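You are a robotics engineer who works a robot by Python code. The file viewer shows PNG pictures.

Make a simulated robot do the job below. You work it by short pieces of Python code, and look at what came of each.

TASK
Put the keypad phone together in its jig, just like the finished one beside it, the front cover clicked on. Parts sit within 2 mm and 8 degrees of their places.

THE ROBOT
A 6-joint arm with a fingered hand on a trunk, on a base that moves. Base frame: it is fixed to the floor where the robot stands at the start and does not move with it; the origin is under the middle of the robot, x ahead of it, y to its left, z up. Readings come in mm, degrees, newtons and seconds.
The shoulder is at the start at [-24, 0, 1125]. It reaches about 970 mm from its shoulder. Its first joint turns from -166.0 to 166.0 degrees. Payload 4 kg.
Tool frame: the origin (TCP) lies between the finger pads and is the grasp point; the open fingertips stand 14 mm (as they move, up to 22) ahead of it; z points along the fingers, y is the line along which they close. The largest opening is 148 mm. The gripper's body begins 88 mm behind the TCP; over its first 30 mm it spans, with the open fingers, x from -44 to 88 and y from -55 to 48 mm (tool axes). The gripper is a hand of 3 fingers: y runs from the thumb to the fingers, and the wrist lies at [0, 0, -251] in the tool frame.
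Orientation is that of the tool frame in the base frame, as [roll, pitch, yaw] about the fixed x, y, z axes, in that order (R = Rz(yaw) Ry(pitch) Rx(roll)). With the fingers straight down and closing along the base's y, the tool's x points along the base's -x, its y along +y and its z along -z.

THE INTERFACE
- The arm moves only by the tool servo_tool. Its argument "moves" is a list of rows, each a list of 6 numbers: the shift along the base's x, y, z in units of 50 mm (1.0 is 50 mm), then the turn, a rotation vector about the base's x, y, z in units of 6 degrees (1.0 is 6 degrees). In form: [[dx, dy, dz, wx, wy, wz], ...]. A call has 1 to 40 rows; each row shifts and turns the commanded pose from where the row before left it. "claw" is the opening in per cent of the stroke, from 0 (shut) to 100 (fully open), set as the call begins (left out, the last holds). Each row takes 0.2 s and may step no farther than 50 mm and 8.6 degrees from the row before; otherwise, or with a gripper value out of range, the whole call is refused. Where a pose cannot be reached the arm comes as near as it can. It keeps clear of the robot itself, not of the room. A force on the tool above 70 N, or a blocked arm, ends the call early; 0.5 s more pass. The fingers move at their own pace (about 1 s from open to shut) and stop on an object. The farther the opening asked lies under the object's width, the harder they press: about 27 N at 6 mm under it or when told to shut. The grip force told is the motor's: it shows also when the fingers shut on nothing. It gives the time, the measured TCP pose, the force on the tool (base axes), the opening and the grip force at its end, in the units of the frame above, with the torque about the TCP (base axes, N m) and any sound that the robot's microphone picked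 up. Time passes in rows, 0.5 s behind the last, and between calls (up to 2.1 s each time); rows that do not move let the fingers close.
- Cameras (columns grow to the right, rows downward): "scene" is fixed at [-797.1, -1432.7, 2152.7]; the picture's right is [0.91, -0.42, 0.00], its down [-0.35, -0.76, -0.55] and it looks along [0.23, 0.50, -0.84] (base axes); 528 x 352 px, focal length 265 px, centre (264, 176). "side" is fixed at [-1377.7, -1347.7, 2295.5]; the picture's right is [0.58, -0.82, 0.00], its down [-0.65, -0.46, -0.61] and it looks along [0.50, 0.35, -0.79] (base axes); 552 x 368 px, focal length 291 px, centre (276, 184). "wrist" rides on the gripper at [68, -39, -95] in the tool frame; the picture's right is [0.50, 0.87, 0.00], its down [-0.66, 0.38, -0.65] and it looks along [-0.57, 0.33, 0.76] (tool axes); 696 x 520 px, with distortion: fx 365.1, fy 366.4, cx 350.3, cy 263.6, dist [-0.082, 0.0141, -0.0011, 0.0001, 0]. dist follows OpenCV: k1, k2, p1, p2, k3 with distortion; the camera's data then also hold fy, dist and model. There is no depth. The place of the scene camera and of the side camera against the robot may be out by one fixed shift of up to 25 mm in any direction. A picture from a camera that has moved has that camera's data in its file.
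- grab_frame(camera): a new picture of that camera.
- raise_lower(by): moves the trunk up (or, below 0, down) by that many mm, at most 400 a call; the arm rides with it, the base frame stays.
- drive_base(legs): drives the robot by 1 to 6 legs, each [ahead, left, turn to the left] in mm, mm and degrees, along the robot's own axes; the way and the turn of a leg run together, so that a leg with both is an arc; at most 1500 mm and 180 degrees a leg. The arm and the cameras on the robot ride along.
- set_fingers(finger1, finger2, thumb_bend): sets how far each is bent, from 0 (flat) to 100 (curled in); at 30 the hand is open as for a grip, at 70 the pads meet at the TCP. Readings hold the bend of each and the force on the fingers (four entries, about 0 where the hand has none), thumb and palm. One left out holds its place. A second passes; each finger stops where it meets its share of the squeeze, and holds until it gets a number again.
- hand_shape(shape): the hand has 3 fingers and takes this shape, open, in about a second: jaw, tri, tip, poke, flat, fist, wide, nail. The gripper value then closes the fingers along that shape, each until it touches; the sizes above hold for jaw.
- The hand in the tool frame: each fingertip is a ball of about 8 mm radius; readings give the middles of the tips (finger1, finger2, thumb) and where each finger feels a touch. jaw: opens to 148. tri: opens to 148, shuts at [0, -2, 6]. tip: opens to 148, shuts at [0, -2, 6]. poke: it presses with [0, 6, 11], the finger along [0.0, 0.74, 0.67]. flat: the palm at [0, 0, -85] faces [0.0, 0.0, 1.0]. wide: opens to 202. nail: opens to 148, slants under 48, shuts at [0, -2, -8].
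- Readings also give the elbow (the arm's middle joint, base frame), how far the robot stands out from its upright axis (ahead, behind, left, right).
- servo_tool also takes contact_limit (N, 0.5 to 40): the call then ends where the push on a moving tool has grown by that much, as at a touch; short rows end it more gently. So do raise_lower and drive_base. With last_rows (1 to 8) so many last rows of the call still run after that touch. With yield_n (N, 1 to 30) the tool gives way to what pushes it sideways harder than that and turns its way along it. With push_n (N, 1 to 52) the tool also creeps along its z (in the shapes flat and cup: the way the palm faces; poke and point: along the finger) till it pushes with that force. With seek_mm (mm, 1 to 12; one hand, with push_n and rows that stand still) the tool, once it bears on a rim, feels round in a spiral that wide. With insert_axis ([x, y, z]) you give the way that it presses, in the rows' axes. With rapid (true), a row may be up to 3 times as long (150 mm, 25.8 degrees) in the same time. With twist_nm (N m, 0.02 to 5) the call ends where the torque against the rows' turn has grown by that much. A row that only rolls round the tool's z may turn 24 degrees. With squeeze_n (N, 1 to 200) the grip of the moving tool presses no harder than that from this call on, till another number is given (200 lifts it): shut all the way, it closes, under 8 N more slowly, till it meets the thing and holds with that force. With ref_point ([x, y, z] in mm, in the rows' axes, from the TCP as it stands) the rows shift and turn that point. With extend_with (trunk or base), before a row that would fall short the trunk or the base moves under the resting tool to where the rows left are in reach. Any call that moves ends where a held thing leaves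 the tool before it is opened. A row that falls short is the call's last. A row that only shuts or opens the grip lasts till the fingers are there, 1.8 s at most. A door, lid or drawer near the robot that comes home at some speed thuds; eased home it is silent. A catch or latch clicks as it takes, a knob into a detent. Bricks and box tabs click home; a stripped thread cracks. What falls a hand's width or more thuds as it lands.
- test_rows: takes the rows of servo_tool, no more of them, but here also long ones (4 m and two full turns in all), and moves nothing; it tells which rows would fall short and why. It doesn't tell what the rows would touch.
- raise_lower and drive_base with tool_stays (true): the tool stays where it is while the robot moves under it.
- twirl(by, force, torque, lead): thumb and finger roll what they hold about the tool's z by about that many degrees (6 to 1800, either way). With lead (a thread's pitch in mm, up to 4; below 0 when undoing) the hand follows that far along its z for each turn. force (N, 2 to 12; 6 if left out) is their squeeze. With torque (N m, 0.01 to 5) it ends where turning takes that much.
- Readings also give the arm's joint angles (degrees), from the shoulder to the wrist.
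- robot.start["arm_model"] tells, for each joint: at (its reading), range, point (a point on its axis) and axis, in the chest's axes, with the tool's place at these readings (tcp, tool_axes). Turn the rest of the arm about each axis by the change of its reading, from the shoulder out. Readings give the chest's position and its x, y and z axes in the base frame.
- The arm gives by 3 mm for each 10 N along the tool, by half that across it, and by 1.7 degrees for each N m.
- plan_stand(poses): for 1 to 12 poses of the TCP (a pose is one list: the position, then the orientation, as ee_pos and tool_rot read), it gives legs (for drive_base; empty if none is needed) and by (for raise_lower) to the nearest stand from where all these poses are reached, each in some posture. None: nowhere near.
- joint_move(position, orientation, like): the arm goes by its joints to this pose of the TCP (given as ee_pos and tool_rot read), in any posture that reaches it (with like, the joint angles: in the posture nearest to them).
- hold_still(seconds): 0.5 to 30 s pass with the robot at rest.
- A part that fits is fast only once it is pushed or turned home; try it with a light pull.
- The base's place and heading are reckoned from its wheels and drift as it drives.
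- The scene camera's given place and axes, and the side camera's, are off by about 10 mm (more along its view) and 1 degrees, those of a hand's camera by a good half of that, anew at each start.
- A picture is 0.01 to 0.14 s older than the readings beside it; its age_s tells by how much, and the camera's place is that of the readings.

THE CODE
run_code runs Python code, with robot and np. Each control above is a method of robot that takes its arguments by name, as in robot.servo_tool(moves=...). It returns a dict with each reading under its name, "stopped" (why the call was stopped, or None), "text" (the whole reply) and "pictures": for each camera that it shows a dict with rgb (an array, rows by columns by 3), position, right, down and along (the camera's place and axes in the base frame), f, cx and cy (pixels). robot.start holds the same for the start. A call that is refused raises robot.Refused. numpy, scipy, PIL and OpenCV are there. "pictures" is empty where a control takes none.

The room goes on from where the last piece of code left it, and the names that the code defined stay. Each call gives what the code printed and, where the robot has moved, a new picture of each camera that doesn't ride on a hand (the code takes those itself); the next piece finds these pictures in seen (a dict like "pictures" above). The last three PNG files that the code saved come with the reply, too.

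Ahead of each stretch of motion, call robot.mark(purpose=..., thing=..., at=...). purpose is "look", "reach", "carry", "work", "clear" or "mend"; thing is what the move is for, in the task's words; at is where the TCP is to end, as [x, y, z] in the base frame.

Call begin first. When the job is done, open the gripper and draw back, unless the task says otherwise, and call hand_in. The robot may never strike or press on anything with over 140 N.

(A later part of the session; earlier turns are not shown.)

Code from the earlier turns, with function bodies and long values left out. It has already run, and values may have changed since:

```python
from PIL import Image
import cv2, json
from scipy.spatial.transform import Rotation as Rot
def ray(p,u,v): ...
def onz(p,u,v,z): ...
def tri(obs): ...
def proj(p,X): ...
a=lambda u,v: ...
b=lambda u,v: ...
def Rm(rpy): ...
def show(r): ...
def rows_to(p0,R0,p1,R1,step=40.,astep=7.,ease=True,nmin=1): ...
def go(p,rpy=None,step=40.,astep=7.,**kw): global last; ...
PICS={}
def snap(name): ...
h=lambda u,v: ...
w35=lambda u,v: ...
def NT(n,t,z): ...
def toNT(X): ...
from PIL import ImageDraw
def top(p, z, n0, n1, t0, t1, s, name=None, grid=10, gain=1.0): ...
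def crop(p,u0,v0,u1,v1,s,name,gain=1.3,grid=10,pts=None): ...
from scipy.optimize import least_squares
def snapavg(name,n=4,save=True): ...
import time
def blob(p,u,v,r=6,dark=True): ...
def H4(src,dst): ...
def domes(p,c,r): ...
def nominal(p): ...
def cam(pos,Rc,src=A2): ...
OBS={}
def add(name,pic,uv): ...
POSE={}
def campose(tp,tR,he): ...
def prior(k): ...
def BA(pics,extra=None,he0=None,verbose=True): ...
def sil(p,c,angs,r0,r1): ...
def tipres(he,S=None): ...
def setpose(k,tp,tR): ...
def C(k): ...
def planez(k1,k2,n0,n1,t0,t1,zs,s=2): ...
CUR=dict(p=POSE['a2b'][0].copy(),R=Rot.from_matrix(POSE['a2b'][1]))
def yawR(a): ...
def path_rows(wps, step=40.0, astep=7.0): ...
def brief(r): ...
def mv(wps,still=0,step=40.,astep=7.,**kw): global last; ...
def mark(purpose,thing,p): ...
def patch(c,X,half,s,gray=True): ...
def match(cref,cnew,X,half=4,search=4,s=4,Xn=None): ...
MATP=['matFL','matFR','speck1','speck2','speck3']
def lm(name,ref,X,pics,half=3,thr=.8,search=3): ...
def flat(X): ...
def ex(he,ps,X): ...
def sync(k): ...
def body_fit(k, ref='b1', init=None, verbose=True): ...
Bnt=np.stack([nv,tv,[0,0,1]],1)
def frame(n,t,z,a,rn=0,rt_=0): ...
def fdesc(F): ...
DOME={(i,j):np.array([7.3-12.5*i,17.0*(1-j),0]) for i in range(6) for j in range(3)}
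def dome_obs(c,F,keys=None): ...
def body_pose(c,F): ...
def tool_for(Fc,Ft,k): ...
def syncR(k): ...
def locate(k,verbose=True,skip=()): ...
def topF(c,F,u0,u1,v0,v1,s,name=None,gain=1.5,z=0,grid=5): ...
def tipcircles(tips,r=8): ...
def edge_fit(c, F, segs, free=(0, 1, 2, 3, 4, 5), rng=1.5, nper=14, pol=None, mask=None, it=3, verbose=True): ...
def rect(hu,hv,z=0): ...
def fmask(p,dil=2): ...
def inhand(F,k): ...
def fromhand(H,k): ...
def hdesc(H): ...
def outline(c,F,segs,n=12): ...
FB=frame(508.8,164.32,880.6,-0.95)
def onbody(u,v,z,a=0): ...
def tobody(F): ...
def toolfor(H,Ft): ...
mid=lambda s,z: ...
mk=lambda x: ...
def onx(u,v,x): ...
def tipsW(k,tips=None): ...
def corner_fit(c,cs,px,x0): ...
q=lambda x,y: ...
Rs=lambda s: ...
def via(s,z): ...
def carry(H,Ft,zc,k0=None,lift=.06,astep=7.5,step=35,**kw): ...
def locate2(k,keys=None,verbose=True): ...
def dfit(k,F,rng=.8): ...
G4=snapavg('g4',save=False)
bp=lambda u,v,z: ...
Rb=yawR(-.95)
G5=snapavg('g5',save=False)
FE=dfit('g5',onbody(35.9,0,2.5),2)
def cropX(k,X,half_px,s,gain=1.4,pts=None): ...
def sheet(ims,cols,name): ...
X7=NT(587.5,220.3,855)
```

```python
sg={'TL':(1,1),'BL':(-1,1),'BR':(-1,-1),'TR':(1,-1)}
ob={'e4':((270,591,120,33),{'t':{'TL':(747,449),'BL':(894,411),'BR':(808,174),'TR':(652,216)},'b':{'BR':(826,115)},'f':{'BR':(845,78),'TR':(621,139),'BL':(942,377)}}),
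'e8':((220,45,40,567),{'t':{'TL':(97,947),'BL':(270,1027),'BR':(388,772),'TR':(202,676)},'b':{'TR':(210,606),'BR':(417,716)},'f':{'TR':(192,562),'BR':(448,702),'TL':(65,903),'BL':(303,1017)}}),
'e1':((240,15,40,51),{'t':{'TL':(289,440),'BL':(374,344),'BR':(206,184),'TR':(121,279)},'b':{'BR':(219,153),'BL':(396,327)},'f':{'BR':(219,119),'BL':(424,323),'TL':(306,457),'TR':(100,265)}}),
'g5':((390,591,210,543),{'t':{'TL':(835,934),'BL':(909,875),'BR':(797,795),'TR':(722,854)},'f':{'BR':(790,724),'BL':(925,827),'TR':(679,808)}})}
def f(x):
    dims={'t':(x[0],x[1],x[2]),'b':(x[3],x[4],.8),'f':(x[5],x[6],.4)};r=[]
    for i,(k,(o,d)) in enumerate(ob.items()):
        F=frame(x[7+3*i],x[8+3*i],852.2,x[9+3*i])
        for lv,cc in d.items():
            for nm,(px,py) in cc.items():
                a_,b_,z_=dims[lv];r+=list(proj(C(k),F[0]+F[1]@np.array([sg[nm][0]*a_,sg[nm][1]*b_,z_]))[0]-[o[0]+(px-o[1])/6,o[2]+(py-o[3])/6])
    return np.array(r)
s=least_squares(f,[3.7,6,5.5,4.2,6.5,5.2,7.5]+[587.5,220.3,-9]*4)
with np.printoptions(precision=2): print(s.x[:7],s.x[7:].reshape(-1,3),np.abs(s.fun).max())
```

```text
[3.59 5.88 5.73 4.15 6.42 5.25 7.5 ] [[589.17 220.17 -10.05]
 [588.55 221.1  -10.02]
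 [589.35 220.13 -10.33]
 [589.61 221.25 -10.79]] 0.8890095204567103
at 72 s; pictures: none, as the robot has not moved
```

```python
def frustum(a0,b0,z0,a1,b1,z1):
    V=np.array([[sx*a,sy*b,z] for a,b,z in ((a0,b0,z0),(a1,b1,z1)) for sx,sy in ((1,1),(-1,1),(-1,-1),(1,-1))],float)
    return V
FACES=[(4,5,6,7),(3,2,1,0),(0,1,5,4),(1,2,6,5),(2,3,7,6),(3,0,4,7)]
KEYM=[frustum(5.25,7.5,0,5.25,7.5,.8),frustum(4.15,6.42,.8,3.6,5.88,5.7)]
PEDM=[frustum(3.2,4.9,0,3.2,4.9,8)]
def cover_poly(P,U,V,sig):
    c=P.mean(0);out=1.
    for i in range(len(P)):
        a_=P[i];e=P[(i+1)%len(P)]-a_;L=np.hypot(*e)
        if L<1e-3: continue
        n_=np.array([-e[1],e[0]])/L
        if n_@(c-a_)<0:n_=-n_
        d=((U-a_[0])*n_[0]+(V-a_[1])*n_[1])*(1.7/sig)
        out=out/(1+np.exp(-np.clip(d,-25,25)))
    return out
def render(c,objs,U,V,sig=.75):
    # objs: list of (model,F); returns layers (pixels x labels), legend mask, silhouettes
    order=sorted(range(len(objs)),key=lambda i:-np.linalg.norm(objs[i][1][0]+objs[i][1][1]@objs[i][0][-1].mean(0)-c['position']))
    L={};leg=np.zeros(U.shape);sils={}
    for i in order:
        M,F=objs[i];sol=list(enumerate(M))
        if len(M)==2 and (c['position']-F[0])@F[1][:,2]<0: sol=sol[::-1]
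        for j,Vx in sol:
            W=F[0]+Vx@F[1].T;P=proj(c,W)
            hull=P[cv2.convexHull(P.astype(np.float32),returnPoints=False)[:,0]]
            sil=cover_poly(hull,U,V,sig);cv_={}
            for k,f in enumerate(FACES):
                n_=np.cross(W[f[1]]-W[f[0]],W[f[2]]-W[f[1]])
                if n_@(c['position']-W[f[0]])>0:
                    Q=P[list(f)];ar=abs(np.cross(np.r_[Q[2]-Q[0],0],np.r_[Q[3]-Q[1],0])[2])/2;ln=max(np.hypot(*(Q[1]-Q[0])),np.hypot(*(Q[2]-Q[1])))
                    cv_[k]=cover_poly(Q,U,V,sig)*min(1,ar/ln/.8)+1e-9
            tot=sum(cv_.values())
            for k in L: L[k]=L[k]*(1-sil)
            leg=leg*(1-sil)
            for k in range(6): L[(i,j,k)]=sil*cv_[k]/tot if k in cv_ else np.zeros(U.shape)
            sils[i]=np.maximum(sils.get(i,0),sil)
            if j==1 and 0 in cv_:
                leg=np.maximum(leg,cover_poly(proj(c,F[0]+(Vx[4:]*[.8,.9,1])@F[1].T),U,V,.4))
    return L,leg,sils
def bbox(c,M,F,mg=5):
    P=proj(c,F[0]+np.vstack(M)@F[1].T);u0,v0=np.floor(P.min(0)-mg).astype(int);u1,v1=np.ceil(P.max(0)+mg).astype(int)
    return max(u0,0),max(v0,0),min(u1,696),min(v1,520)
def fingermask(k,tips=None):
    p=PICS[k]
    if 'fm' not in p:
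        im=cv2.GaussianBlur(p['rgb'].astype(np.float32),(0,0),.7);r,g,b=im[...,0],im[...,1],im[...,2]
        m=((b>1.1*g)&(b>1.3*r)).astype(np.uint8);m=cv2.morphologyEx(m,cv2.MORPH_OPEN,np.ones((3,3),np.uint8))
        n,lab,st,_=cv2.connectedComponentsWithStats(m);m=np.isin(lab,[i for i in range(1,n) if st[i,4]>1500]).astype(np.uint8)
        p['fm']=cv2.dilate(m,np.ones((5,5),np.uint8))
    return p['fm']
OBJ={}
def pert(F,x,piv=2.8):
    c_=F[0]+F[1][:,2]*piv;R=Rot.from_rotvec(Bnt@x[3:],degrees=True).as_matrix()
    return c_+Bnt@x[:3]+R@(F[0]-c_),R@F[1]
class View:
    def __init__(s,k,name,F,mg=5,others=True,mask=None):
        s.k=k;s.c=C(k);s.M=OBJ[name][0] if name in OBJ else KEYM
        s.ok=False
        if (F[0]-s.c['position'])@s.c['along']<30: return
        q_=proj(s.c,F[0])[0]
        if not(-20<q_[0]<716 and -20<q_[1]<540): return
        u0,v0,u1,v1=s.bb=bbox(s.c,s.M,F,mg)
        if u1-u0<8 or v1-v0<8: return
        V,U=np.mgrid[v0:v1,u0:u1];m=(fingermask(k) if mask is None else mask)[v0:v1,u0:u1]==0
        s.U=U[m].astype(float);s.V=V[m].astype(float);s.I=s.c['rgb'][v0:v1,u0:u1][m].astype(float);s.frac=m.mean()
        if len(s.U)<60: return
        s.oth=[]
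        if others:
            for n,(M,G) in OBJ.items():
                if n!=name and np.linalg.norm(G[0]-F[0])<40:
                    b=bbox(s.c,M,G,1)
                    if b[0]<u1 and b[2]>u0 and b[1]<v1 and b[3]>v0: s.oth.append((M,G))
        s.w=np.ones(len(s.U));s.ok=True
    def res(s,F,sig=.75,upd=False,c=None):
        L,leg,sils=render(c or s.c,[(s.M,F)]+s.oth,s.U,s.V,sig)
        if upd: s.cols=[k for k,v in L.items() if v.sum()>2];s.leg=1-leg
        bg=1-sum(L.values())
        if upd:
            s.halo=render(s.c,[(s.M,F)],s.U,s.V,4.)[2][0];s.gu=(s.U-s.U.mean())/20;s.gv=(s.V-s.V.mean())/20
        A=np.stack([L[k] for k in s.cols]+[bg,bg*s.halo,bg*s.gu,bg*s.gv],1)
        for it in range(3 if upd else 1):
            w=s.w*s.leg;Aw=A*w[:,None];co=np.linalg.solve(Aw.T@Aw+1e-3*np.eye(A.shape[1]),Aw.T@(s.I*w[:,None]));r=A@co-s.I
            if upd: s.w=1/np.sqrt(1+(np.linalg.norm(r,axis=1)/35)**2)
        s.pred=A@co
        return (r*(s.w*s.leg)[:,None]).ravel()
def fitobj(name,ks,F=None,free=(0,1,5),sigs=(2.,1.2,.75,.75),prior_sd=None,verbose=True,store=True,mask=None,others=True):
    F=OBJ[name][1] if F is None else F;F0=F;tot=np.zeros(6);free=list(free)
    for sig in sigs:
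        vs=[v for v in (View(k,name,F,mg=4+2*sig,mask=mask,others=others) for k in ks) if v.ok]
        if not vs: print(name,'not seen');return F
        if sig>1:
            for v in vs:
                u0,v0,u1,v1=v.bb;im=cv2.GaussianBlur(v.c['rgb'].astype(np.float32),(0,0),np.sqrt(sig**2-.56));v.I=im[v.V.astype(int),v.U.astype(int)].astype(float)
        for it in range(3):
            r0=np.concatenate([v.res(F,sig,upd=True) for v in vs]);J=[]
            for j in free:
                x=np.zeros(6);x[j]=.03 if j<3 else .3
                J.append((np.concatenate([v.res(pert(F,x),sig) for v in vs])-r0)/x[j])
            J=np.array(J).T;s2=(r0**2).mean()*12
            P=np.diag(1/np.array(prior_sd if prior_sd is not None else [5,5,5,30,30,30])[free]**2)
            Hh=J.T@J/s2+P;d=-np.linalg.solve(Hh,J.T@r0/s2+P@tot[free]);x=np.zeros(6);x[free]=d
            x*=min(1,1./max(np.abs(x[:3]).max(),np.abs(x[3:]).max()/8,1e-9))
            F=pert(F,x);tot+=x
            if np.abs(x[:3]).max()<.02 and np.abs(x[3:]).max()<.2: break
    if store and name in OBJ: OBJ[name]=(OBJ[name][0],F)
    if verbose:
      with np.printoptions(precision=2): print(name,fdesc(F),'rms',np.sqrt((r0**2).mean()).round(1),'sd',np.sqrt(np.diag(np.linalg.inv(Hh))),len(vs))
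    return F
def wire(k,I,org,s,items,col='red'):
    d=ImageDraw.Draw(I);c=C(k)
    for M,F in items:
        if (F[0]-c['position'])@c['along']<20: continue
        for Vx in M:
            W=F[0]+Vx@F[1].T;P=(proj(c,W)-org+.5)*s
            for f in FACES:
                if np.cross(W[f[1]]-W[f[0]],W[f[2]]-W[f[1]])@(c['position']-W[f[0]])>0:
                    d.line([tuple(P[i]) for i in f+f[:1]],fill=col)
    return I
def look(k,X,half=45,s=6,items=None,gain=1.4):
    u,v=proj(C(k),X)[0];u0=int(np.clip(u-half,0,696-2*half));v0=int(np.clip(v-half,0,520-2*half))
    I=crop(PICS[k],u0,v0,u0+2*half,v0+2*half,s,None,gain=gain,grid=0);ImageDraw.Draw(I).text((2,2),k,fill='cyan')
    return wire(k,I,np.array([u0,v0]),s,list(OBJ.values()) if items is None else items)
ZM=852.2
OBJ['7']=(KEYM,frame(589,220.5,ZM,-10))
t0=time.time()
for k in ('e1','e4','e8','g5','g4','b1'): fitobj('7',[k],store=False)
for k in ('e1','e4','e8','g5'): fitobj('7',[k],free=range(6),store=False)
print(time.time()-t0)
_=top(C('a1'),ZM+8,570,740,30,380,4,'t1.png',grid=10,gain=1.6)
_=top(C('g4'),ZM+8,570,740,30,380,4,'t2.png',grid=10,gain=1.6)
```

```text
7 [589.29, 220.14, 852.2, -10.13, 0.0, 0.0] rms 4.7 sd [0.01 0.01 0.07] 1
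7 [589.21, 220.28, 852.2, -9.79, 0.0, 0.0] rms 4.7 sd [0.01 0.01 0.06] 1
7 [588.59, 221.14, 852.2, -9.43, 0.0, 0.0] rms 5.4 sd [0.01 0.01 0.04] 1
7 [589.61, 221.3, 852.2, -9.5, 0.0, 0.0] rms 4.1 sd [0.01 0.02 0.16] 1
7 [589.82, 221.43, 852.2, -10.31, 0.0, 0.0] rms 6.4 sd [0.02 0.03 0.28] 1
7 [589.79, 220.36, 852.2, -9.23, 0.0, 0.0] rms 5.0 sd [0.02 0.02 0.25] 1
7 [589.06, 220.13, 852.93, -10.33, -1.08, 0.55] rms 4.6 sd [0.03 0.01 0.11 0.14 0.15 0.07] 1
7 [589.11, 220.17, 852.61, -9.65, 0.89, -0.54] rms 4.6 sd [0.02 0.03 0.07 0.17 0.13 0.07] 1
7 [588.61, 221.08, 852.42, -10.23, 1.08, -0.51] rms 5.1 sd [0.01 0.02 0.05 0.09 0.07 0.06] 1
7 [586.59, 217.93, 857.0, -10.13, -0.99, 0.92] rms 3.7 sd [0.16 0.17 0.25 0.21 0.28 0.16] 1
3.6988906860351562
at 72 s; pictures: t1.png, t2.png
```

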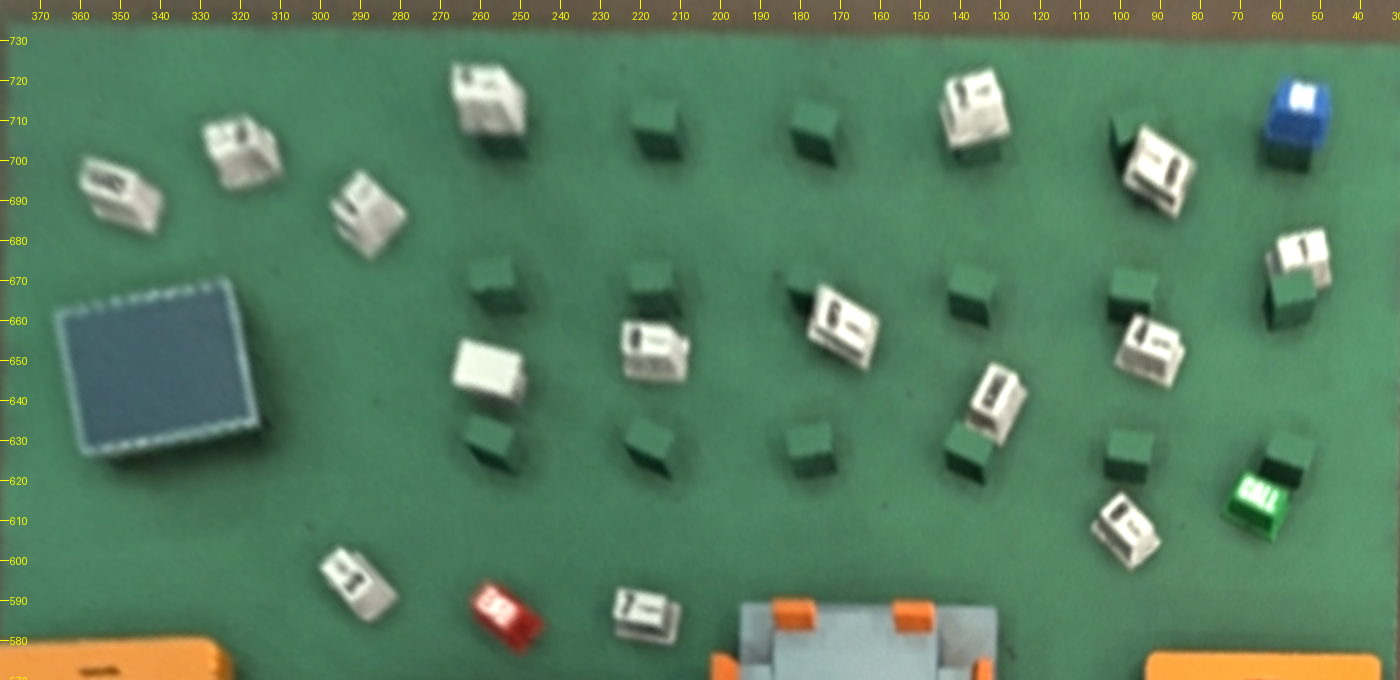

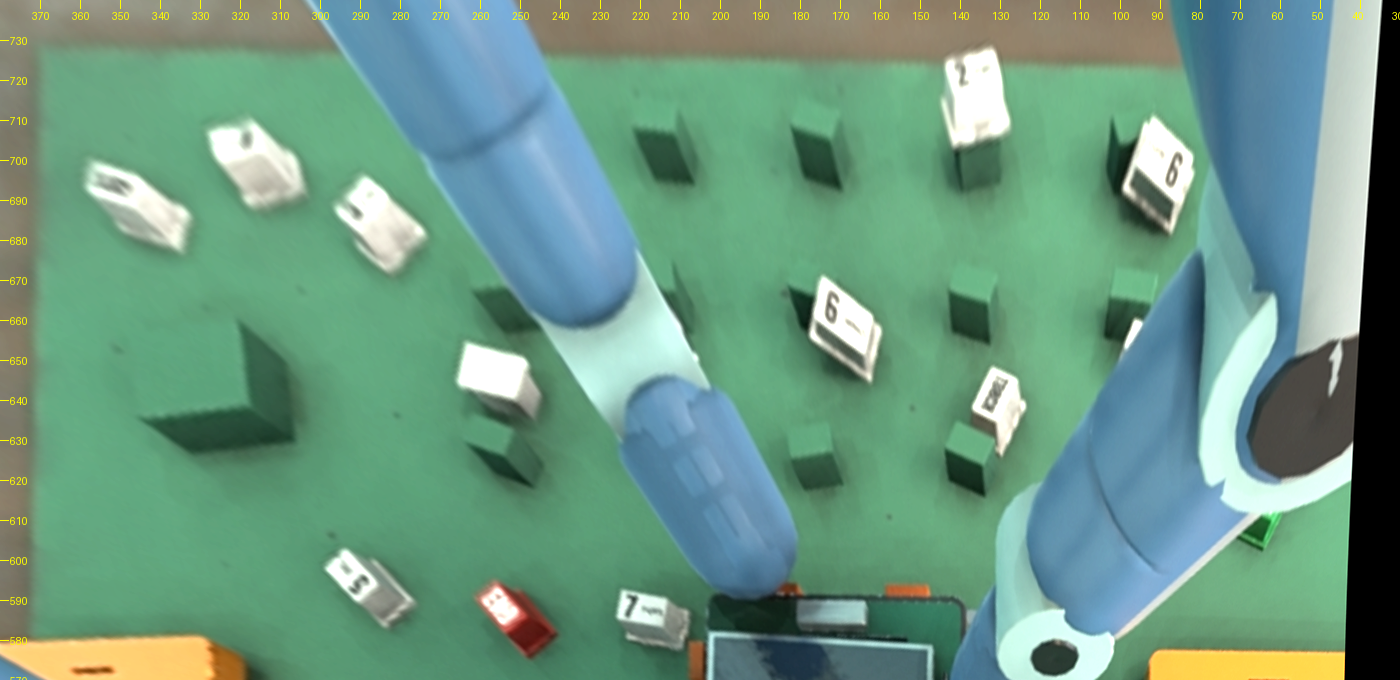

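```python
pa=[[-20,-22,12,-22,-3,-15],[5,0,-20,-15,-3,12],[0,0,-15,10,-20,-3]]
for r in range(3):
    for i in range(6):
        OBJ['p%d%d'%(r,i)]=(PEDM,frame(631+40*r-.75*i,257.8-40*i-.75*r,ZM,pa[r][i]))
def flipF(n,t,a):
    F=frame(n,t,ZM+5.7,a);return F[0],F[1]@np.diag([-1,1,-1])
def tiltF(n,t,z,a,ax,ang):
    F=frame(n,t,z,a);return F[0],F[1]@Rot.from_euler(ax,ang,degrees=True).as_matrix()
for nm,n,t,a in (('5',599.5,295.5,131),('END',590,257,-45),('BACK',698,356,168),('#',707.5,325,200),('3',692,292,50),('1',680.5,54,8),('4',656,91,-20),('0',656,218,-3),('TORCH',643.5,130,-110),('CALL',616.5,63.5,-20),('8',610.5,98,-40)):
    OBJ[nm]=(KEYM,frame(n,t,ZM,a))
OBJ['MENU']=(KEYM,flipF(649.5,259.5,-15))
for nm,n,t,a in (('*',711,256.3,-3),('2',708.8,136.3,12),('OK',707.3,56.3,-3)): OBJ[nm]=(KEYM,frame(n,t,ZM+8,a))
OBJ['6']=(KEYM,tiltF(660,171,ZM+4.5,-30,'x',35));OBJ['9']=(KEYM,tiltF(700,92,ZM+4.5,150,'x',-35))
views=['a1','a2b','b1','b6','e1','e2','g1','g4','g5','d1']
late=['e8','e9','g1','g4','g5']
t0=time.time()
for nm in list(OBJ):
    if nm[0]=='p' or nm in('6','9'): continue
    fitobj(nm,late if nm=='END' else ['a1','a2b','b6','e1','g4','g5'])
for nm in ('6','9'): fitobj(nm,['a1','a2b','b6','g4','g5']+(['e1'] if nm=='6' else ['b4']),free=range(6),sigs=(2.5,2,1.5,1.2,.75,.75))
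print(time.time()-t0)
I=crop(PICS['a1'],120,150,440,370,4.6,None,grid=0);wire('a1',I,np.array([120,150]),4.6,OBJ.values()).save('c1.png')
```

```text
7 [589.35, 220.3, 852.2, -9.95, 0.0, 0.0] rms 5.6 sd [0.01 0.01 0.07] 6
5 [598.01, 295.31, 852.2, 132.16, 0.0, 0.0] rms 6.0 sd [0.02 0.02 0.16] 6
END [589.3, 256.8, 852.2, -49.2, 0.0, 0.0] rms 5.1 sd [0.01 0.01 0.11] 5
BACK [697.39, 355.44, 852.2, 163.81, 0.0, 0.0] rms 5.5 sd [0.02 0.02 0.21] 6
# [708.55, 324.63, 852.2, -165.78, 0.0, 0.0] rms 5.7 sd [0.03 0.02 0.37] 6
3 [692.14, 291.7, 852.2, 49.51, 0.0, 0.0] rms 5.3 sd [0.02 0.02 0.21] 6
1 [680.37, 53.41, 852.2, 14.74, 0.0, 0.0] rms 6.6 sd [0.03 0.03 0.37] 5
4 [657.53, 91.64, 852.2, -23.9, 0.0, 0.0] rms 5.9 sd [0.02 0.01 0.17] 5
0 [657.29, 219.03, 852.2, -5.03, 0.0, 0.0] rms 6.7 sd [0.03 0.03 0.42] 6
TORCH [644.35, 131.45, 852.2, -116.78, 0.0, 0.0] rms 5.5 sd [0.01 0.01 0.11] 6
CALL [617.68, 64.06, 852.2, -28.18, 0.0, 0.0] rms 6.8 sd [0.01 0.01 0.15] 4
8 [611.44, 97.8, 852.2, -46.41, 0.0, 0.0] rms 6.5 sd [0.01 0.01 0.09] 4
MENU [650.41, 259.91, 857.9, 14.12, 0.0, 180.0] rms 5.8 sd [0.02 0.02 0.18] 4
* [712.28, 256.15, 860.2, -3.48, 0.0, 0.0] rms 6.5 sd [0.02 0.02 0.24] 4
2 [710.81, 135.93, 860.2, 16.54, 0.0, 0.0] rms 7.2 sd [0.02 0.02 0.22] 5
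OK [709.17, 55.73, 860.2, -11.99, 0.0, 0.0] rms 5.5 sd [0.07 0.06 0.6 ] 5
6 [659.67, 169.26, 858.15, -24.07, 12.07, -30.63] rms 6.3 sd [0.02 0.01 0.02 0.09 0.14 0.1 ] 6
9 [699.44, 89.85, 857.59, 156.83, 5.21, -35.52] rms 7.4 sd [0.06 0.02 0.04 0.14 0.25 0.19] 6
39.037137508392334
at 72 s; pictures: c1.png
```

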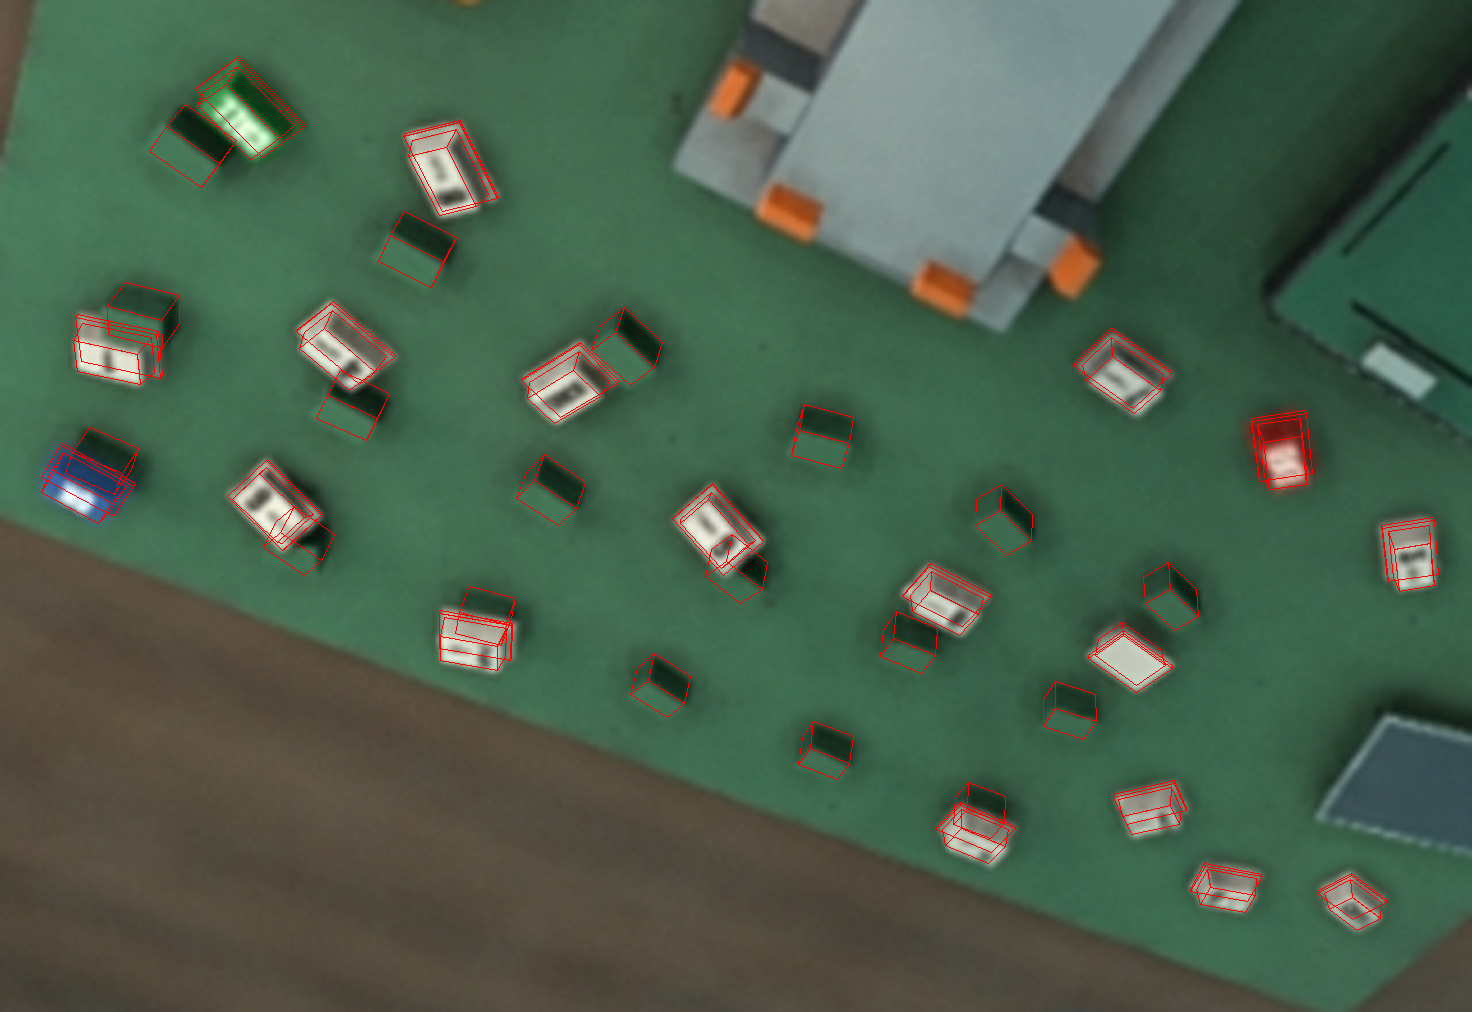

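```python
t0=time.time()
for nm in list(OBJ):
    if nm[0]=='p': fitobj(nm,['a1','a2b','b6','e1','e2','g4','g5'],sigs=(1.5,.75),verbose=False)
print({n:fdesc(OBJ[n][1])[:4] for n in OBJ if n[0]=='p'},time.time()-t0)
def ocen(nm): M,F=OBJ[nm];return F[0]+F[1][:,2]*(3.5 if M is KEYM else 5)
def obs_obj(k,nm,minfrac=.97):
    M,F=OBJ[nm];v=View(k,nm,F)
    if not v.ok or v.frac<minfrac: return None
    P=proj(v.c,F[0]+np.vstack(M)@F[1].T)
    if P.min()<3 or P[:,0].max()>692 or P[:,1].max()>516: return None
    G=fitobj(nm,[k],free=(0,1),sigs=(2.2,1.2,.75),verbose=False,store=False)
    if np.linalg.norm(G[0]-F[0])>4: return None
    return proj(v.c,G[0]+G[1][:,2]*(3.5 if M is KEYM else 5))[0]
OO={}
bpics=['a1','a2b','b1','b6','d1','d3','e1','e2','e8','e9','g1','g5']
for k in bpics:
    for nm in OBJ:
        if nm in('6','9','OK','p13','p24','p25','p23','p20') or (nm=='END' and k not in late): continue
        uv=obs_obj(k,nm)
        if uv is not None: OO[(k,nm)]=uv
    print(k,sum(1 for q in OO if q[0]==k),round(time.time()-t0),end='; ')
```

```text
{'p00': [630.77, 257.97, 852.2, -17.54], 'p01': [630.19, 217.83, 852.2, -20.42], 'p02': [629.21, 177.67, 852.2, 10.5], 'p03': [628.94, 137.95, 852.2, -21.5], 'p04': [628.17, 98.24, 852.2, 0.06], 'p05': [627.44, 57.94, 852.2, -16.7], 'p10': [671.01, 257.01, 852.2, 6.62], 'p11': [670.32, 217.08, 852.2, -0.07], 'p12': [669.92, 177.38, 852.2, -19.28], 'p13': [668.95, 137.23, 852.2, -16.36], 'p14': [668.21, 97.69, 852.2, -5.84], 'p15': [667.71, 57.08, 852.2, 12.34], 'p20': [711.58, 256.81, 852.2, -0.97], 'p21': [710.71, 216.22, 852.2, -3.06], 'p22': [709.76, 176.53, 852.2, -14.41], 'p23': [707.93, 136.78, 852.2, 31.15], 'p24': [708.03, 96.83, 852.2, -24.13], 'p25': [709.49, 56.67, 852.2, 15.07]} 13.905113935470581
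a1 26 19; a2b 27 24; b1 16 27; b6 16 29; d1 3 30; d3 1 30; e1 5 31; e2 9 33; e8 3 33; e9 1 34; g1 13 36; g5 14 39;
at 72 s; pictures: none, as the robot has not moved
```

```python
OBS2={n:dict(o) for n,o in OBS.items()}
for k in bpics:
    if k in ('a1','a2b','b1'): continue
    keep=POSE[k]
    for n,X,uv in locate(k,verbose=False): OBS2[n][k]=tuple(uv)
    POSE[k]=keep
for k in ('b6','g1','g5','e8','e9'):
    for j,uv in dome_obs(C(k),FB).items(): OBS2.setdefault('J%d%d'%j,{})[k]=tuple(uv)
for (k,nm),uv in OO.items(): OBS2.setdefault('o'+nm,{})[k]=tuple(uv)
OBS_old=OBS;OBS=OBS2
from scipy.sparse import lil_matrix
def ex2(he,ps,X):
    zm=np.mean([X[n][2] for n in MATP if n in X]);r=[flat(X),(tipres(he)-8.3)/3]
    r.append([(X[n][2]-zm-(5 if n[1]=='p' else 3.5))/.4 for n in X if n[0]=='o' and n[1:] not in('*','2','OK','MENU')])
    zj=np.array([X[n][2] for n in X if n[0]=='J']);r.append((zj-zj.mean())/.1)
    D=np.array([X['d%d%d'%(i,j)] for i in range(6) for j in range(3)]).reshape(6,3,3)
    r.append([(np.linalg.norm(D[0].mean(0)-D[5].mean(0))-62.5)/.05])
    return np.concatenate([np.ravel(q) for q in r])
t0=time.time()
he,ps,X2=BA(bpics,ex2);print(time.time()-t0)
zm=np.mean([X2[n][2] for n in MATP if n in X2]);print('mat',zm)
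for n in X2:
    if n[0] in 'oJ': print(n,toNT(X2[n]),end='; ')
```

```text
he [-2.33  0.36 19.56  0.11  0.37 -0.02] sd [0.49 0.75 0.85 0.06 0.12 0.14] cost 102.85528161685728 800
a1 [ 0.08 -0.31  0.22  0.05  0.07 -0.01] rms 0.29 ['op05']
a2b [ 0.11  0.2  -0.58  0.05 -0.05  0.02] rms 0.32 ['op05', 'op12', 'o1']
b1 [-0.27 -0.21 -0.24 -0.03 -0.08  0.07] rms 0.21 []
b6 [ 0.13  0.58  0.38 -0.02 -0.04 -0.05] rms 0.16 []
d1 [-0.11  0.28  0.03 -0.04  0.01  0.03] rms 0.17 []
d3 [ 0.76 -0.22 -0.    0.01 -0.03  0.05] rms 0.14 []
e1 [-0.79 -0.29 -0.03 -0.02  0.01 -0.02] rms 0.27 []
e2 [-0.21  0.69  0.21 -0.01  0.05  0.01] rms 0.4 []
e8 [ 0.02 -0.14  0.05  0.12  0.05  0.03] rms 0.27 []
e9 [-0.06 -0.69 -0.13 -0.06  0.07 -0.04] rms 0.24 []
g1 [ 0.78  0.21  0.55 -0.05  0.05 -0.09] rms 0.33 ['op05']
g5 [-0.4  -0.08 -0.49 -0.13  0.01 -0.01] rms 0.28 []
20.513213396072388
mat 852.3952662152778
J00 [515.5 181.1 880.6]; J01 [515.2 164.2 880.7]; J02 [514.9 147.2 880.7]; J11 [502.7 164.4 880.7]; J12 [502.4 147.4 880.7]; J20 [490.5 181.6 880.7]; J21 [490.2 164.7 880.7]; J22 [489.9 147.7 880.7]; J30 [478.  181.8 880.6]; o7 [588.1 220.2 856.7]; op01 [629.4 217.7 857.1]; op02 [628.4 177.5 857.1]; op03 [627.6 137.6 857.4]; op04 [626.8  97.8 857.3]; op05 [626.1  58.6 856.8]; op10 [670.2 256.7 857.1]; op11 [670.5 216.7 856.6]; op12 [669.2 177.4 857. ]; op14 [666.9  97.3 857.3]; op15 [666.6  56.7 857.4]; op21 [709.4 215.7 857.3]; op22 [708.9 176.  857.2]; o5 [596.8 293.9 856.3]; oBACK [696.  353.8 856.4]; o# [706.6 322.6 856.5]; o3 [691.3 291.2 856.2]; o1 [678.8  52.8 856.1]; o4 [655.9  91.3 856. ]; o0 [655.6 218.4 856.3]; oTORCH [642.9 131.1 856. ]; oCALL [616.5  64.4 855.9]; o8 [610.3  97.8 855.9]; oMENU [648.8 258.7 855.2]; o* [710.9 255.6 864.4]; o2 [708.5 135.4 864.5]; op00 [630.6 257.8 857. ];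 oEND [588.5 255.9 856.5];
at 72 s; pictures: none, as the robot has not moved
```

```python
HE=he.copy();POSE.update(ps);ZM=852.4
XW={n:X for n,X in X2.items() if n[0] not in 'oJ'}
OBS={n:{k:uv for k,uv in o.items() if k in bpics} for n,o in OBS2.items() if n in XW}
FB=frame(507.9,164.32,880.68,-.98)
for nm in OBJ:
    M,F=OBJ[nm];d=np.array([0,0,.2])
    if 'o'+nm in X2: d[:2]=(X2['o'+nm]-ocen(nm))[:2]
    else: d[:2]=NT(-1.2,-.4,0)[:2]
    OBJ[nm]=(M,(F[0]+d,F[1]))
for k in ('e4','g4'): locate(k,verbose=False)
def dimfit(items,mk,x0,M):
    x=np.array(x0,float);Fs=[OBJ[nm][1] for nm,k in items]
    for it in range(5):
        M[:]=mk(x)
        vs=[View(k,nm,F) for (nm,k),F in zip(items,Fs)];r0=[v.res(F,upd=True) for v,F in zip(vs,Fs)];n=[len(r) for r in r0];J=np.zeros((sum(n),len(x)+3*len(vs)));o=np.cumsum([0]+n)
        for j in range(len(x)):
            y=x.copy();y[j]+=.03;M[:]=mk(y);J[:,j]=np.concatenate([v.res(F)-r for v,F,r in zip(vs,Fs,r0)])/.03
        M[:]=mk(x)
        for i,v in enumerate(vs):
            for a_,j in enumerate((0,1,5)):
                e=np.zeros(6);e[j]=.03;J[o[i]:o[i+1],len(x)+3*i+a_]=(v.res(pert(Fs[i],e))-r0[i])/.03
        d=-np.linalg.lstsq(J,np.concatenate(r0),rcond=None)[0];x+=np.clip(d[:len(x)],-.4,.4)
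        for i in range(len(vs)):
            e=np.zeros(6);e[[0,1,5]]=d[len(x)+3*i:len(x)+3*i+3];Fs[i]=pert(Fs[i],e)
    M[:]=mk(x);print(x.round(2).tolist(),[fdesc(F)[:4] for F in Fs]);return x
mkK=lambda x:[frustum(x[0],x[1],0,x[0],x[1],x[7]),frustum(x[2],x[3],x[7],x[4],x[5],x[6])]
xk=dimfit([('7','e1'),('7','e4'),('7','e8'),('7','g5'),('#','d3'),('BACK','d3'),('END','e9'),('3','e2')],mkK,[5.25,7.5,4.15,6.42,3.6,5.88,5.8,.8],KEYM)
xp=dimfit([('p02','e1'),('p01','e1'),('p02','e2'),('p01','e2'),('p00','e8'),('p10','d1'),('p02','g1')],lambda x:[frustum(x[0],x[1],0,x[0],x[1],x[2])],[3.2,4.9,8],PEDM)
```

```text
[5.29, 7.53, 4.39, 6.73, 3.62, 5.92, 5.67, 0.59] [[588.4, 220.16, 852.4, -10.31], [588.44, 220.0, 852.4, -9.99], [588.02, 220.58, 852.4, -10.24], [588.65, 220.83, 852.4, -9.77], [707.39, 322.73, 852.4, -166.82], [696.75, 354.11, 852.4, 162.32], [588.73, 256.21, 852.4, -49.45], [691.61, 291.64, 852.4, 49.22]]
[3.81, 5.52, 7.84] [[628.76, 177.05, 852.4, 10.25], [629.89, 217.59, 852.4, -21.64], [628.86, 177.14, 852.4, 9.72], [629.7, 217.17, 852.4, -23.67], [630.51, 257.94, 852.4, -21.47], [670.6, 256.21, 852.4, 6.24], [628.86, 177.36, 852.4, 7.71]]
at 72 s; pictures: none, as the robot has not moved
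```

```python
PLACED={}
def locate3(k,skip=(),verbose=True,objs=True):
    obs=locate(k,verbose=False);pr=prior(k);items=[(q[0],q[1],q[2],.4) for q in obs]
    for j,uv in dome_obs(C(k),FB,[j for j in DOME if j not in PLACED.values()]).items():
        if fingermask(k)[max(0,int(uv[1])-10):int(uv[1])+11,max(0,int(uv[0])-10):int(uv[0])+11].max()==0: items.append(('J%d%d'%j,FB[0]+FB[1]@DOME[j],uv,.15))
    if objs:
        for nm in OBJ:
            if nm in skip or nm in UNSURE: continue
            uv=obs_obj(k,nm)
            if uv is not None: items.append((nm,ocen(nm),uv,.5 if nm[0]=='p' else .3))
    mk=lambda x:(pr[0]+x[:3],Rot.from_rotvec(x[3:],degrees=True).as_matrix()@pr[1])
    if items:
        X=np.array([q[1] for q in items]);uv=np.array([q[2] for q in items]);w=np.array([q[3] for q in items])[:,None]
        w=np.hypot(w,np.where(w>.2,.2*365/np.linalg.norm(X-C(k)['position'],axis=1)[:,None],0))
        s=least_squares(lambda x:np.r_[x/np.array([.7,.7,.7,.08,.08,.08]),((proj(campose(*mk(x),HE),X)-uv)/w).ravel()],np.zeros(6),loss='soft_l1',f_scale=1.5);POSE[k]=mk(s.x)
        sd=np.sqrt(np.diag(np.linalg.inv(s.jac.T@s.jac)));e=np.linalg.norm(s.fun[6:].reshape(-1,2),axis=1)
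        if verbose:
          with np.printoptions(precision=2): print('loc',k,toNT(POSE[k][0]),'d',s.x[:3],'sd',sd[:3],len(items),'bad',[q[0] for q,z in zip(items,e) if z>3])
UNSURE={'6','9','p12','p24','p23','p25','p20'}
locate3('g5');syncR('g5')
def kyaw(F): d=Bnt.T@F[1][:,0];return np.degrees(np.arctan2(d[1],d[0]))
FK=OBJ['END'][1];a=kyaw(FK)+30
g=FK[0]+FK[1][:,0]*2.2
mark('reach','END key',np.r_[g[:2],856])
mv([(CUR['p']+NT(1,4,6),CUR['R'],8),(NT(578,215,908),yawR(a/2),25)],squeeze_n=200)
last=robot.hand_shape(shape='nail');brief(last)
mv([(np.r_[g[:2],898],yawR(a),15)],claw=10,still=2)
mv([(np.r_[g[:2],866],yawR(a),12)],still=1)
K1=snapavg('k1');locate3('k1')
fitobj('END',['k1'],store=False);print((tipsW('k1')-FK[0])@FK[1])
crop(K1,220,130,500,380,4.5,'c1.png',gain=1.6,grid=20,pts=tipcircles(last['fingertips']))
```

```text
loc g5 [572.61 175.35 895.16] d [-0.37  0.07 -0.84] sd [0.05 0.09 0.18] 18 bad []
t 73.3 stop None ee [575.9 216.3 908.2] [-179.8, 0.0, 137.7] F [0.2, 0.1, -0.1] gap 47.9 gf 0.1 bend [57.0, 57.0, 57.0] ff [0.0, 0.0, 0.0, 0.0, 0.0, 0.0] tips [[27.6, 15.5, 6.0], [-26.8, 16.3, 6.1], [-0.1, -32.1, 5.6]] {}
t 74.2 stop None ee [576.  215.8 908.2] [-180.0, 0.0, 137.7] F [-0.4, -0.4, 0.6] gap 140.7 gf 0.0 bend [30.0, 31.0, 32.0] ff [0.0, 0.0, 0.0, 0.1, 0.0, 0.1] tips [[70.0, 39.9, 7.3], [-69.4, 40.1, 7.3], [0.6, -80.6, 5.5]] {}
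t 76.0 stop None ee [589.2 253.1 898. ] [179.9, 0.3, 128.3] F [-0.7, -0.1, 0.0] gap 50.4 gf 0.2 bend [64.0, 63.0, 46.0] ff [0.0, 0.0, 0.0, 0.1, 0.0, 0.0] tips [[22.7, 13.1, -8.0], [-25.1, 14.2, -8.3], [-0.5, -38.1, 0.0]] {'mean force': [0.03, -0.12, 0.43]}
t 77.7 stop None ee [589.4 252.9 863.8] [179.9, 0.2, 128.3] F [-0.1, 0.6, 0.3] gap 14.4 gf 0.1 bend [71.0, 71.0, 59.0] ff [0.1, 0.1, 0.1, 0.0, 0.0, 0.1] tips [[13.6, 8.0, -7.9], [-12.5, 7.7, -8.5], [0.9, -15.6, -7.9]] {}
loc k1 [590.38 253.06 864.04] d [-0.22 -0.22 -0.42] sd [0.23 0.22 0.22] 8 bad []
END [589.0, 256.27, 852.4, -50.24, 0.0, 0.0] rms 5.2 sd [0.04 0.04 0.44] 1
[[-12.5  -0.4  19.5]
 [ 10.2  12.5  20.2]
 [ 10.4 -14.4  19.6]]
at 78 s; pictures: scene, side, k1.png, c1.png
```

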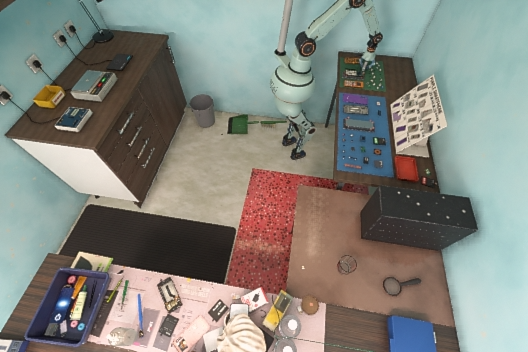

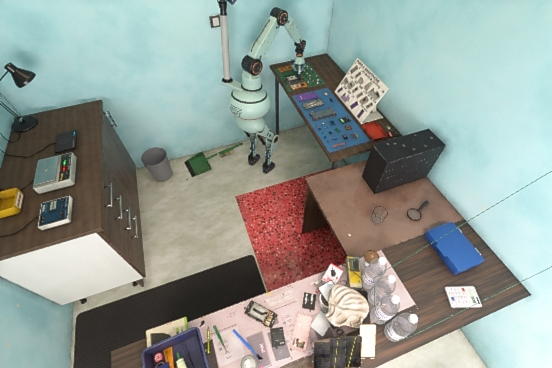

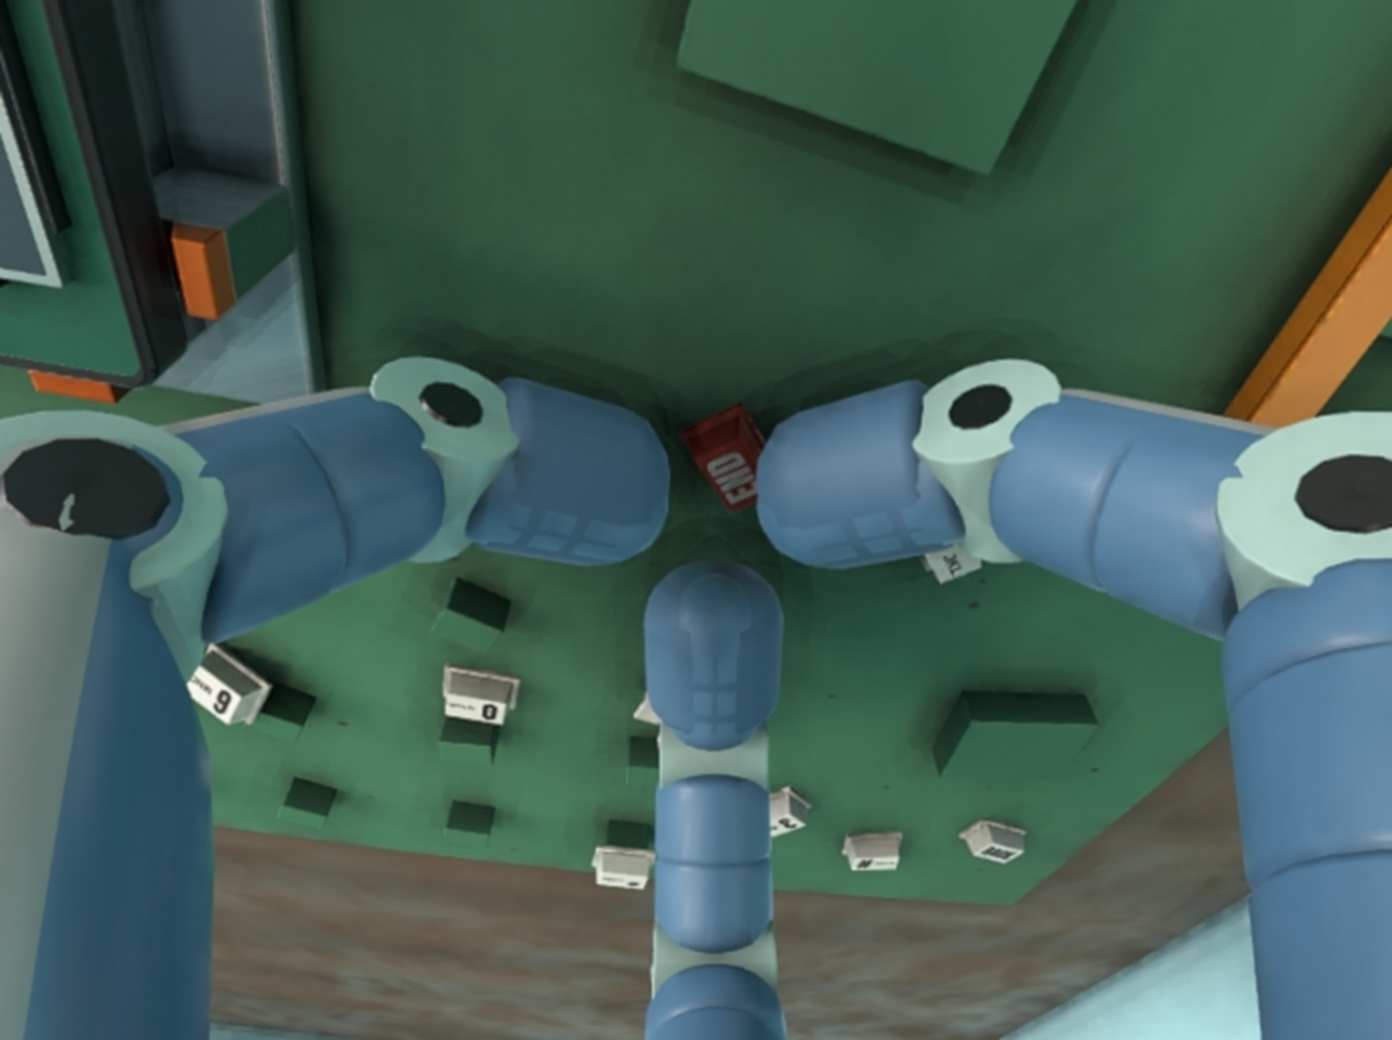

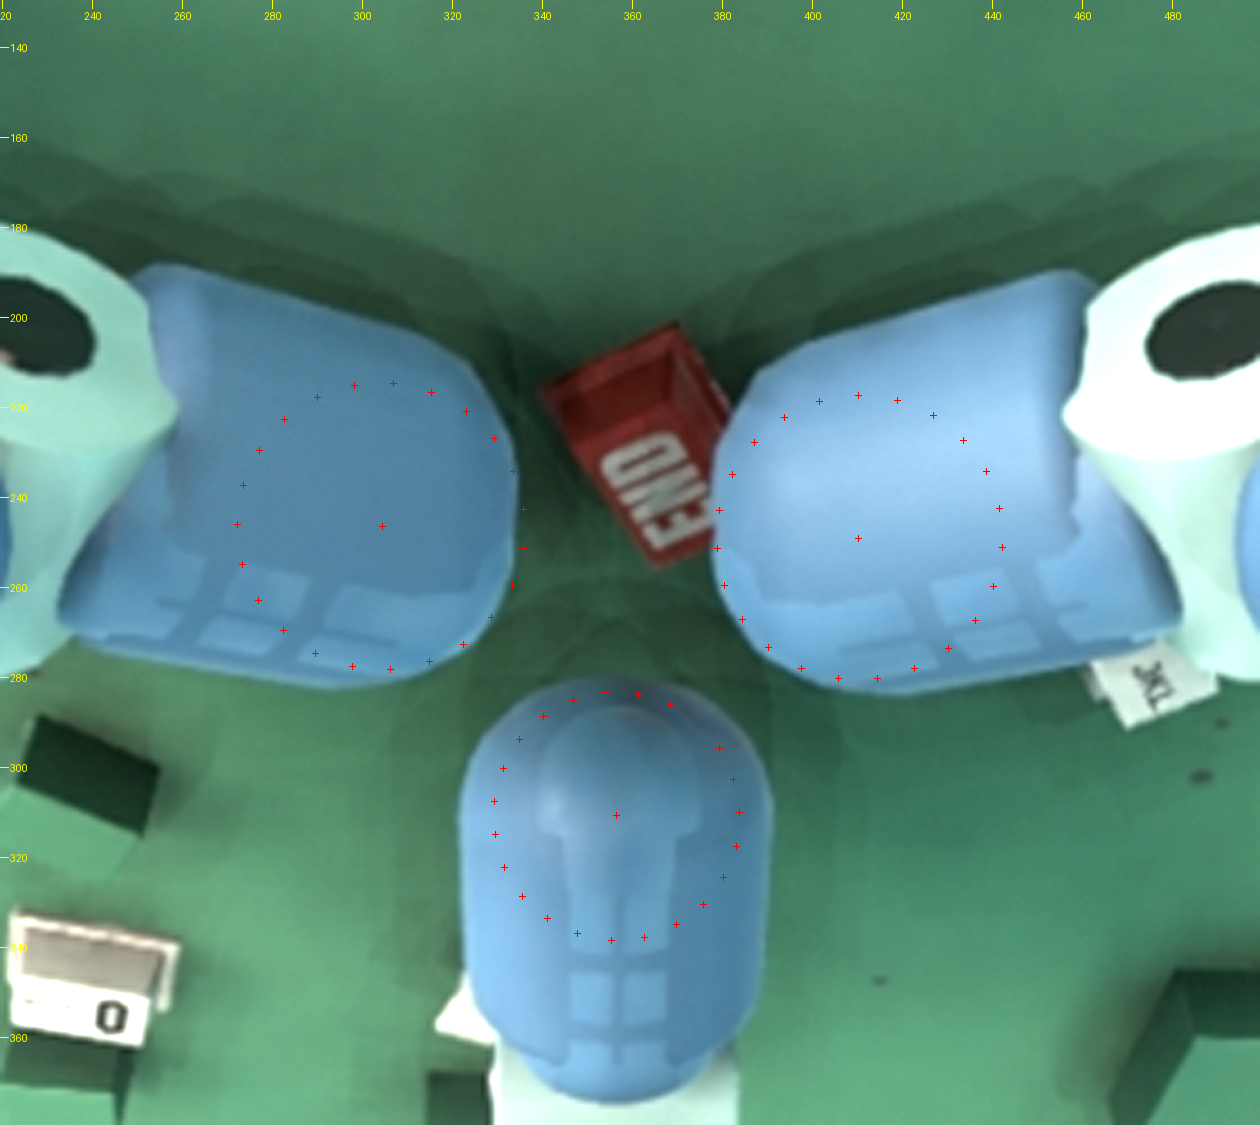

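```python
FK=fitobj('END',['k1']);syncR('k1')
g=FK[0]+FK[1][:,0]*2.2;g[2]=855.3
mv([(g,yawR(kyaw(FK)+30),3)],still=1)
K2=snapavg('k2',save=False);locate3('k2',skip=['END']);print((tipsW('k2')-FK[0])@FK[1])
crop(K2,270,170,440,340,7,'c1.png',gain=1.6,grid=20,pts=tipcircles(last['fingertips']))
```

```text
END [589.0, 256.27, 852.4, -50.24, 0.0, 0.0] rms 5.2 sd [0.04 0.04 0.44] 1
t 78.8 stop None ee [589.8 252.5 858.7] [179.8, 0.1, 126.4] F [0.4, -0.3, -0.2] gap 14.4 gf 0.0 bend [71.0, 71.0, 59.0] ff [0.0, 0.0, 0.0, 0.0, 0.0, 0.0] tips [[13.6, 8.0, -7.9], [-12.5, 7.7, -8.5], [0.9, -15.6, -7.9]] {}
loc k2 [590.49 253.59 857.94] d [ 0.12  0.84 -0.23] sd [0.23 0.22 0.21] 8 bad []
[[-12.8  -0.4  13.4]
 [ 10.1  12.3  14.1]
 [ 10.  -14.6  13.4]]
at 79 s; pictures: scene, side, c1.png
```

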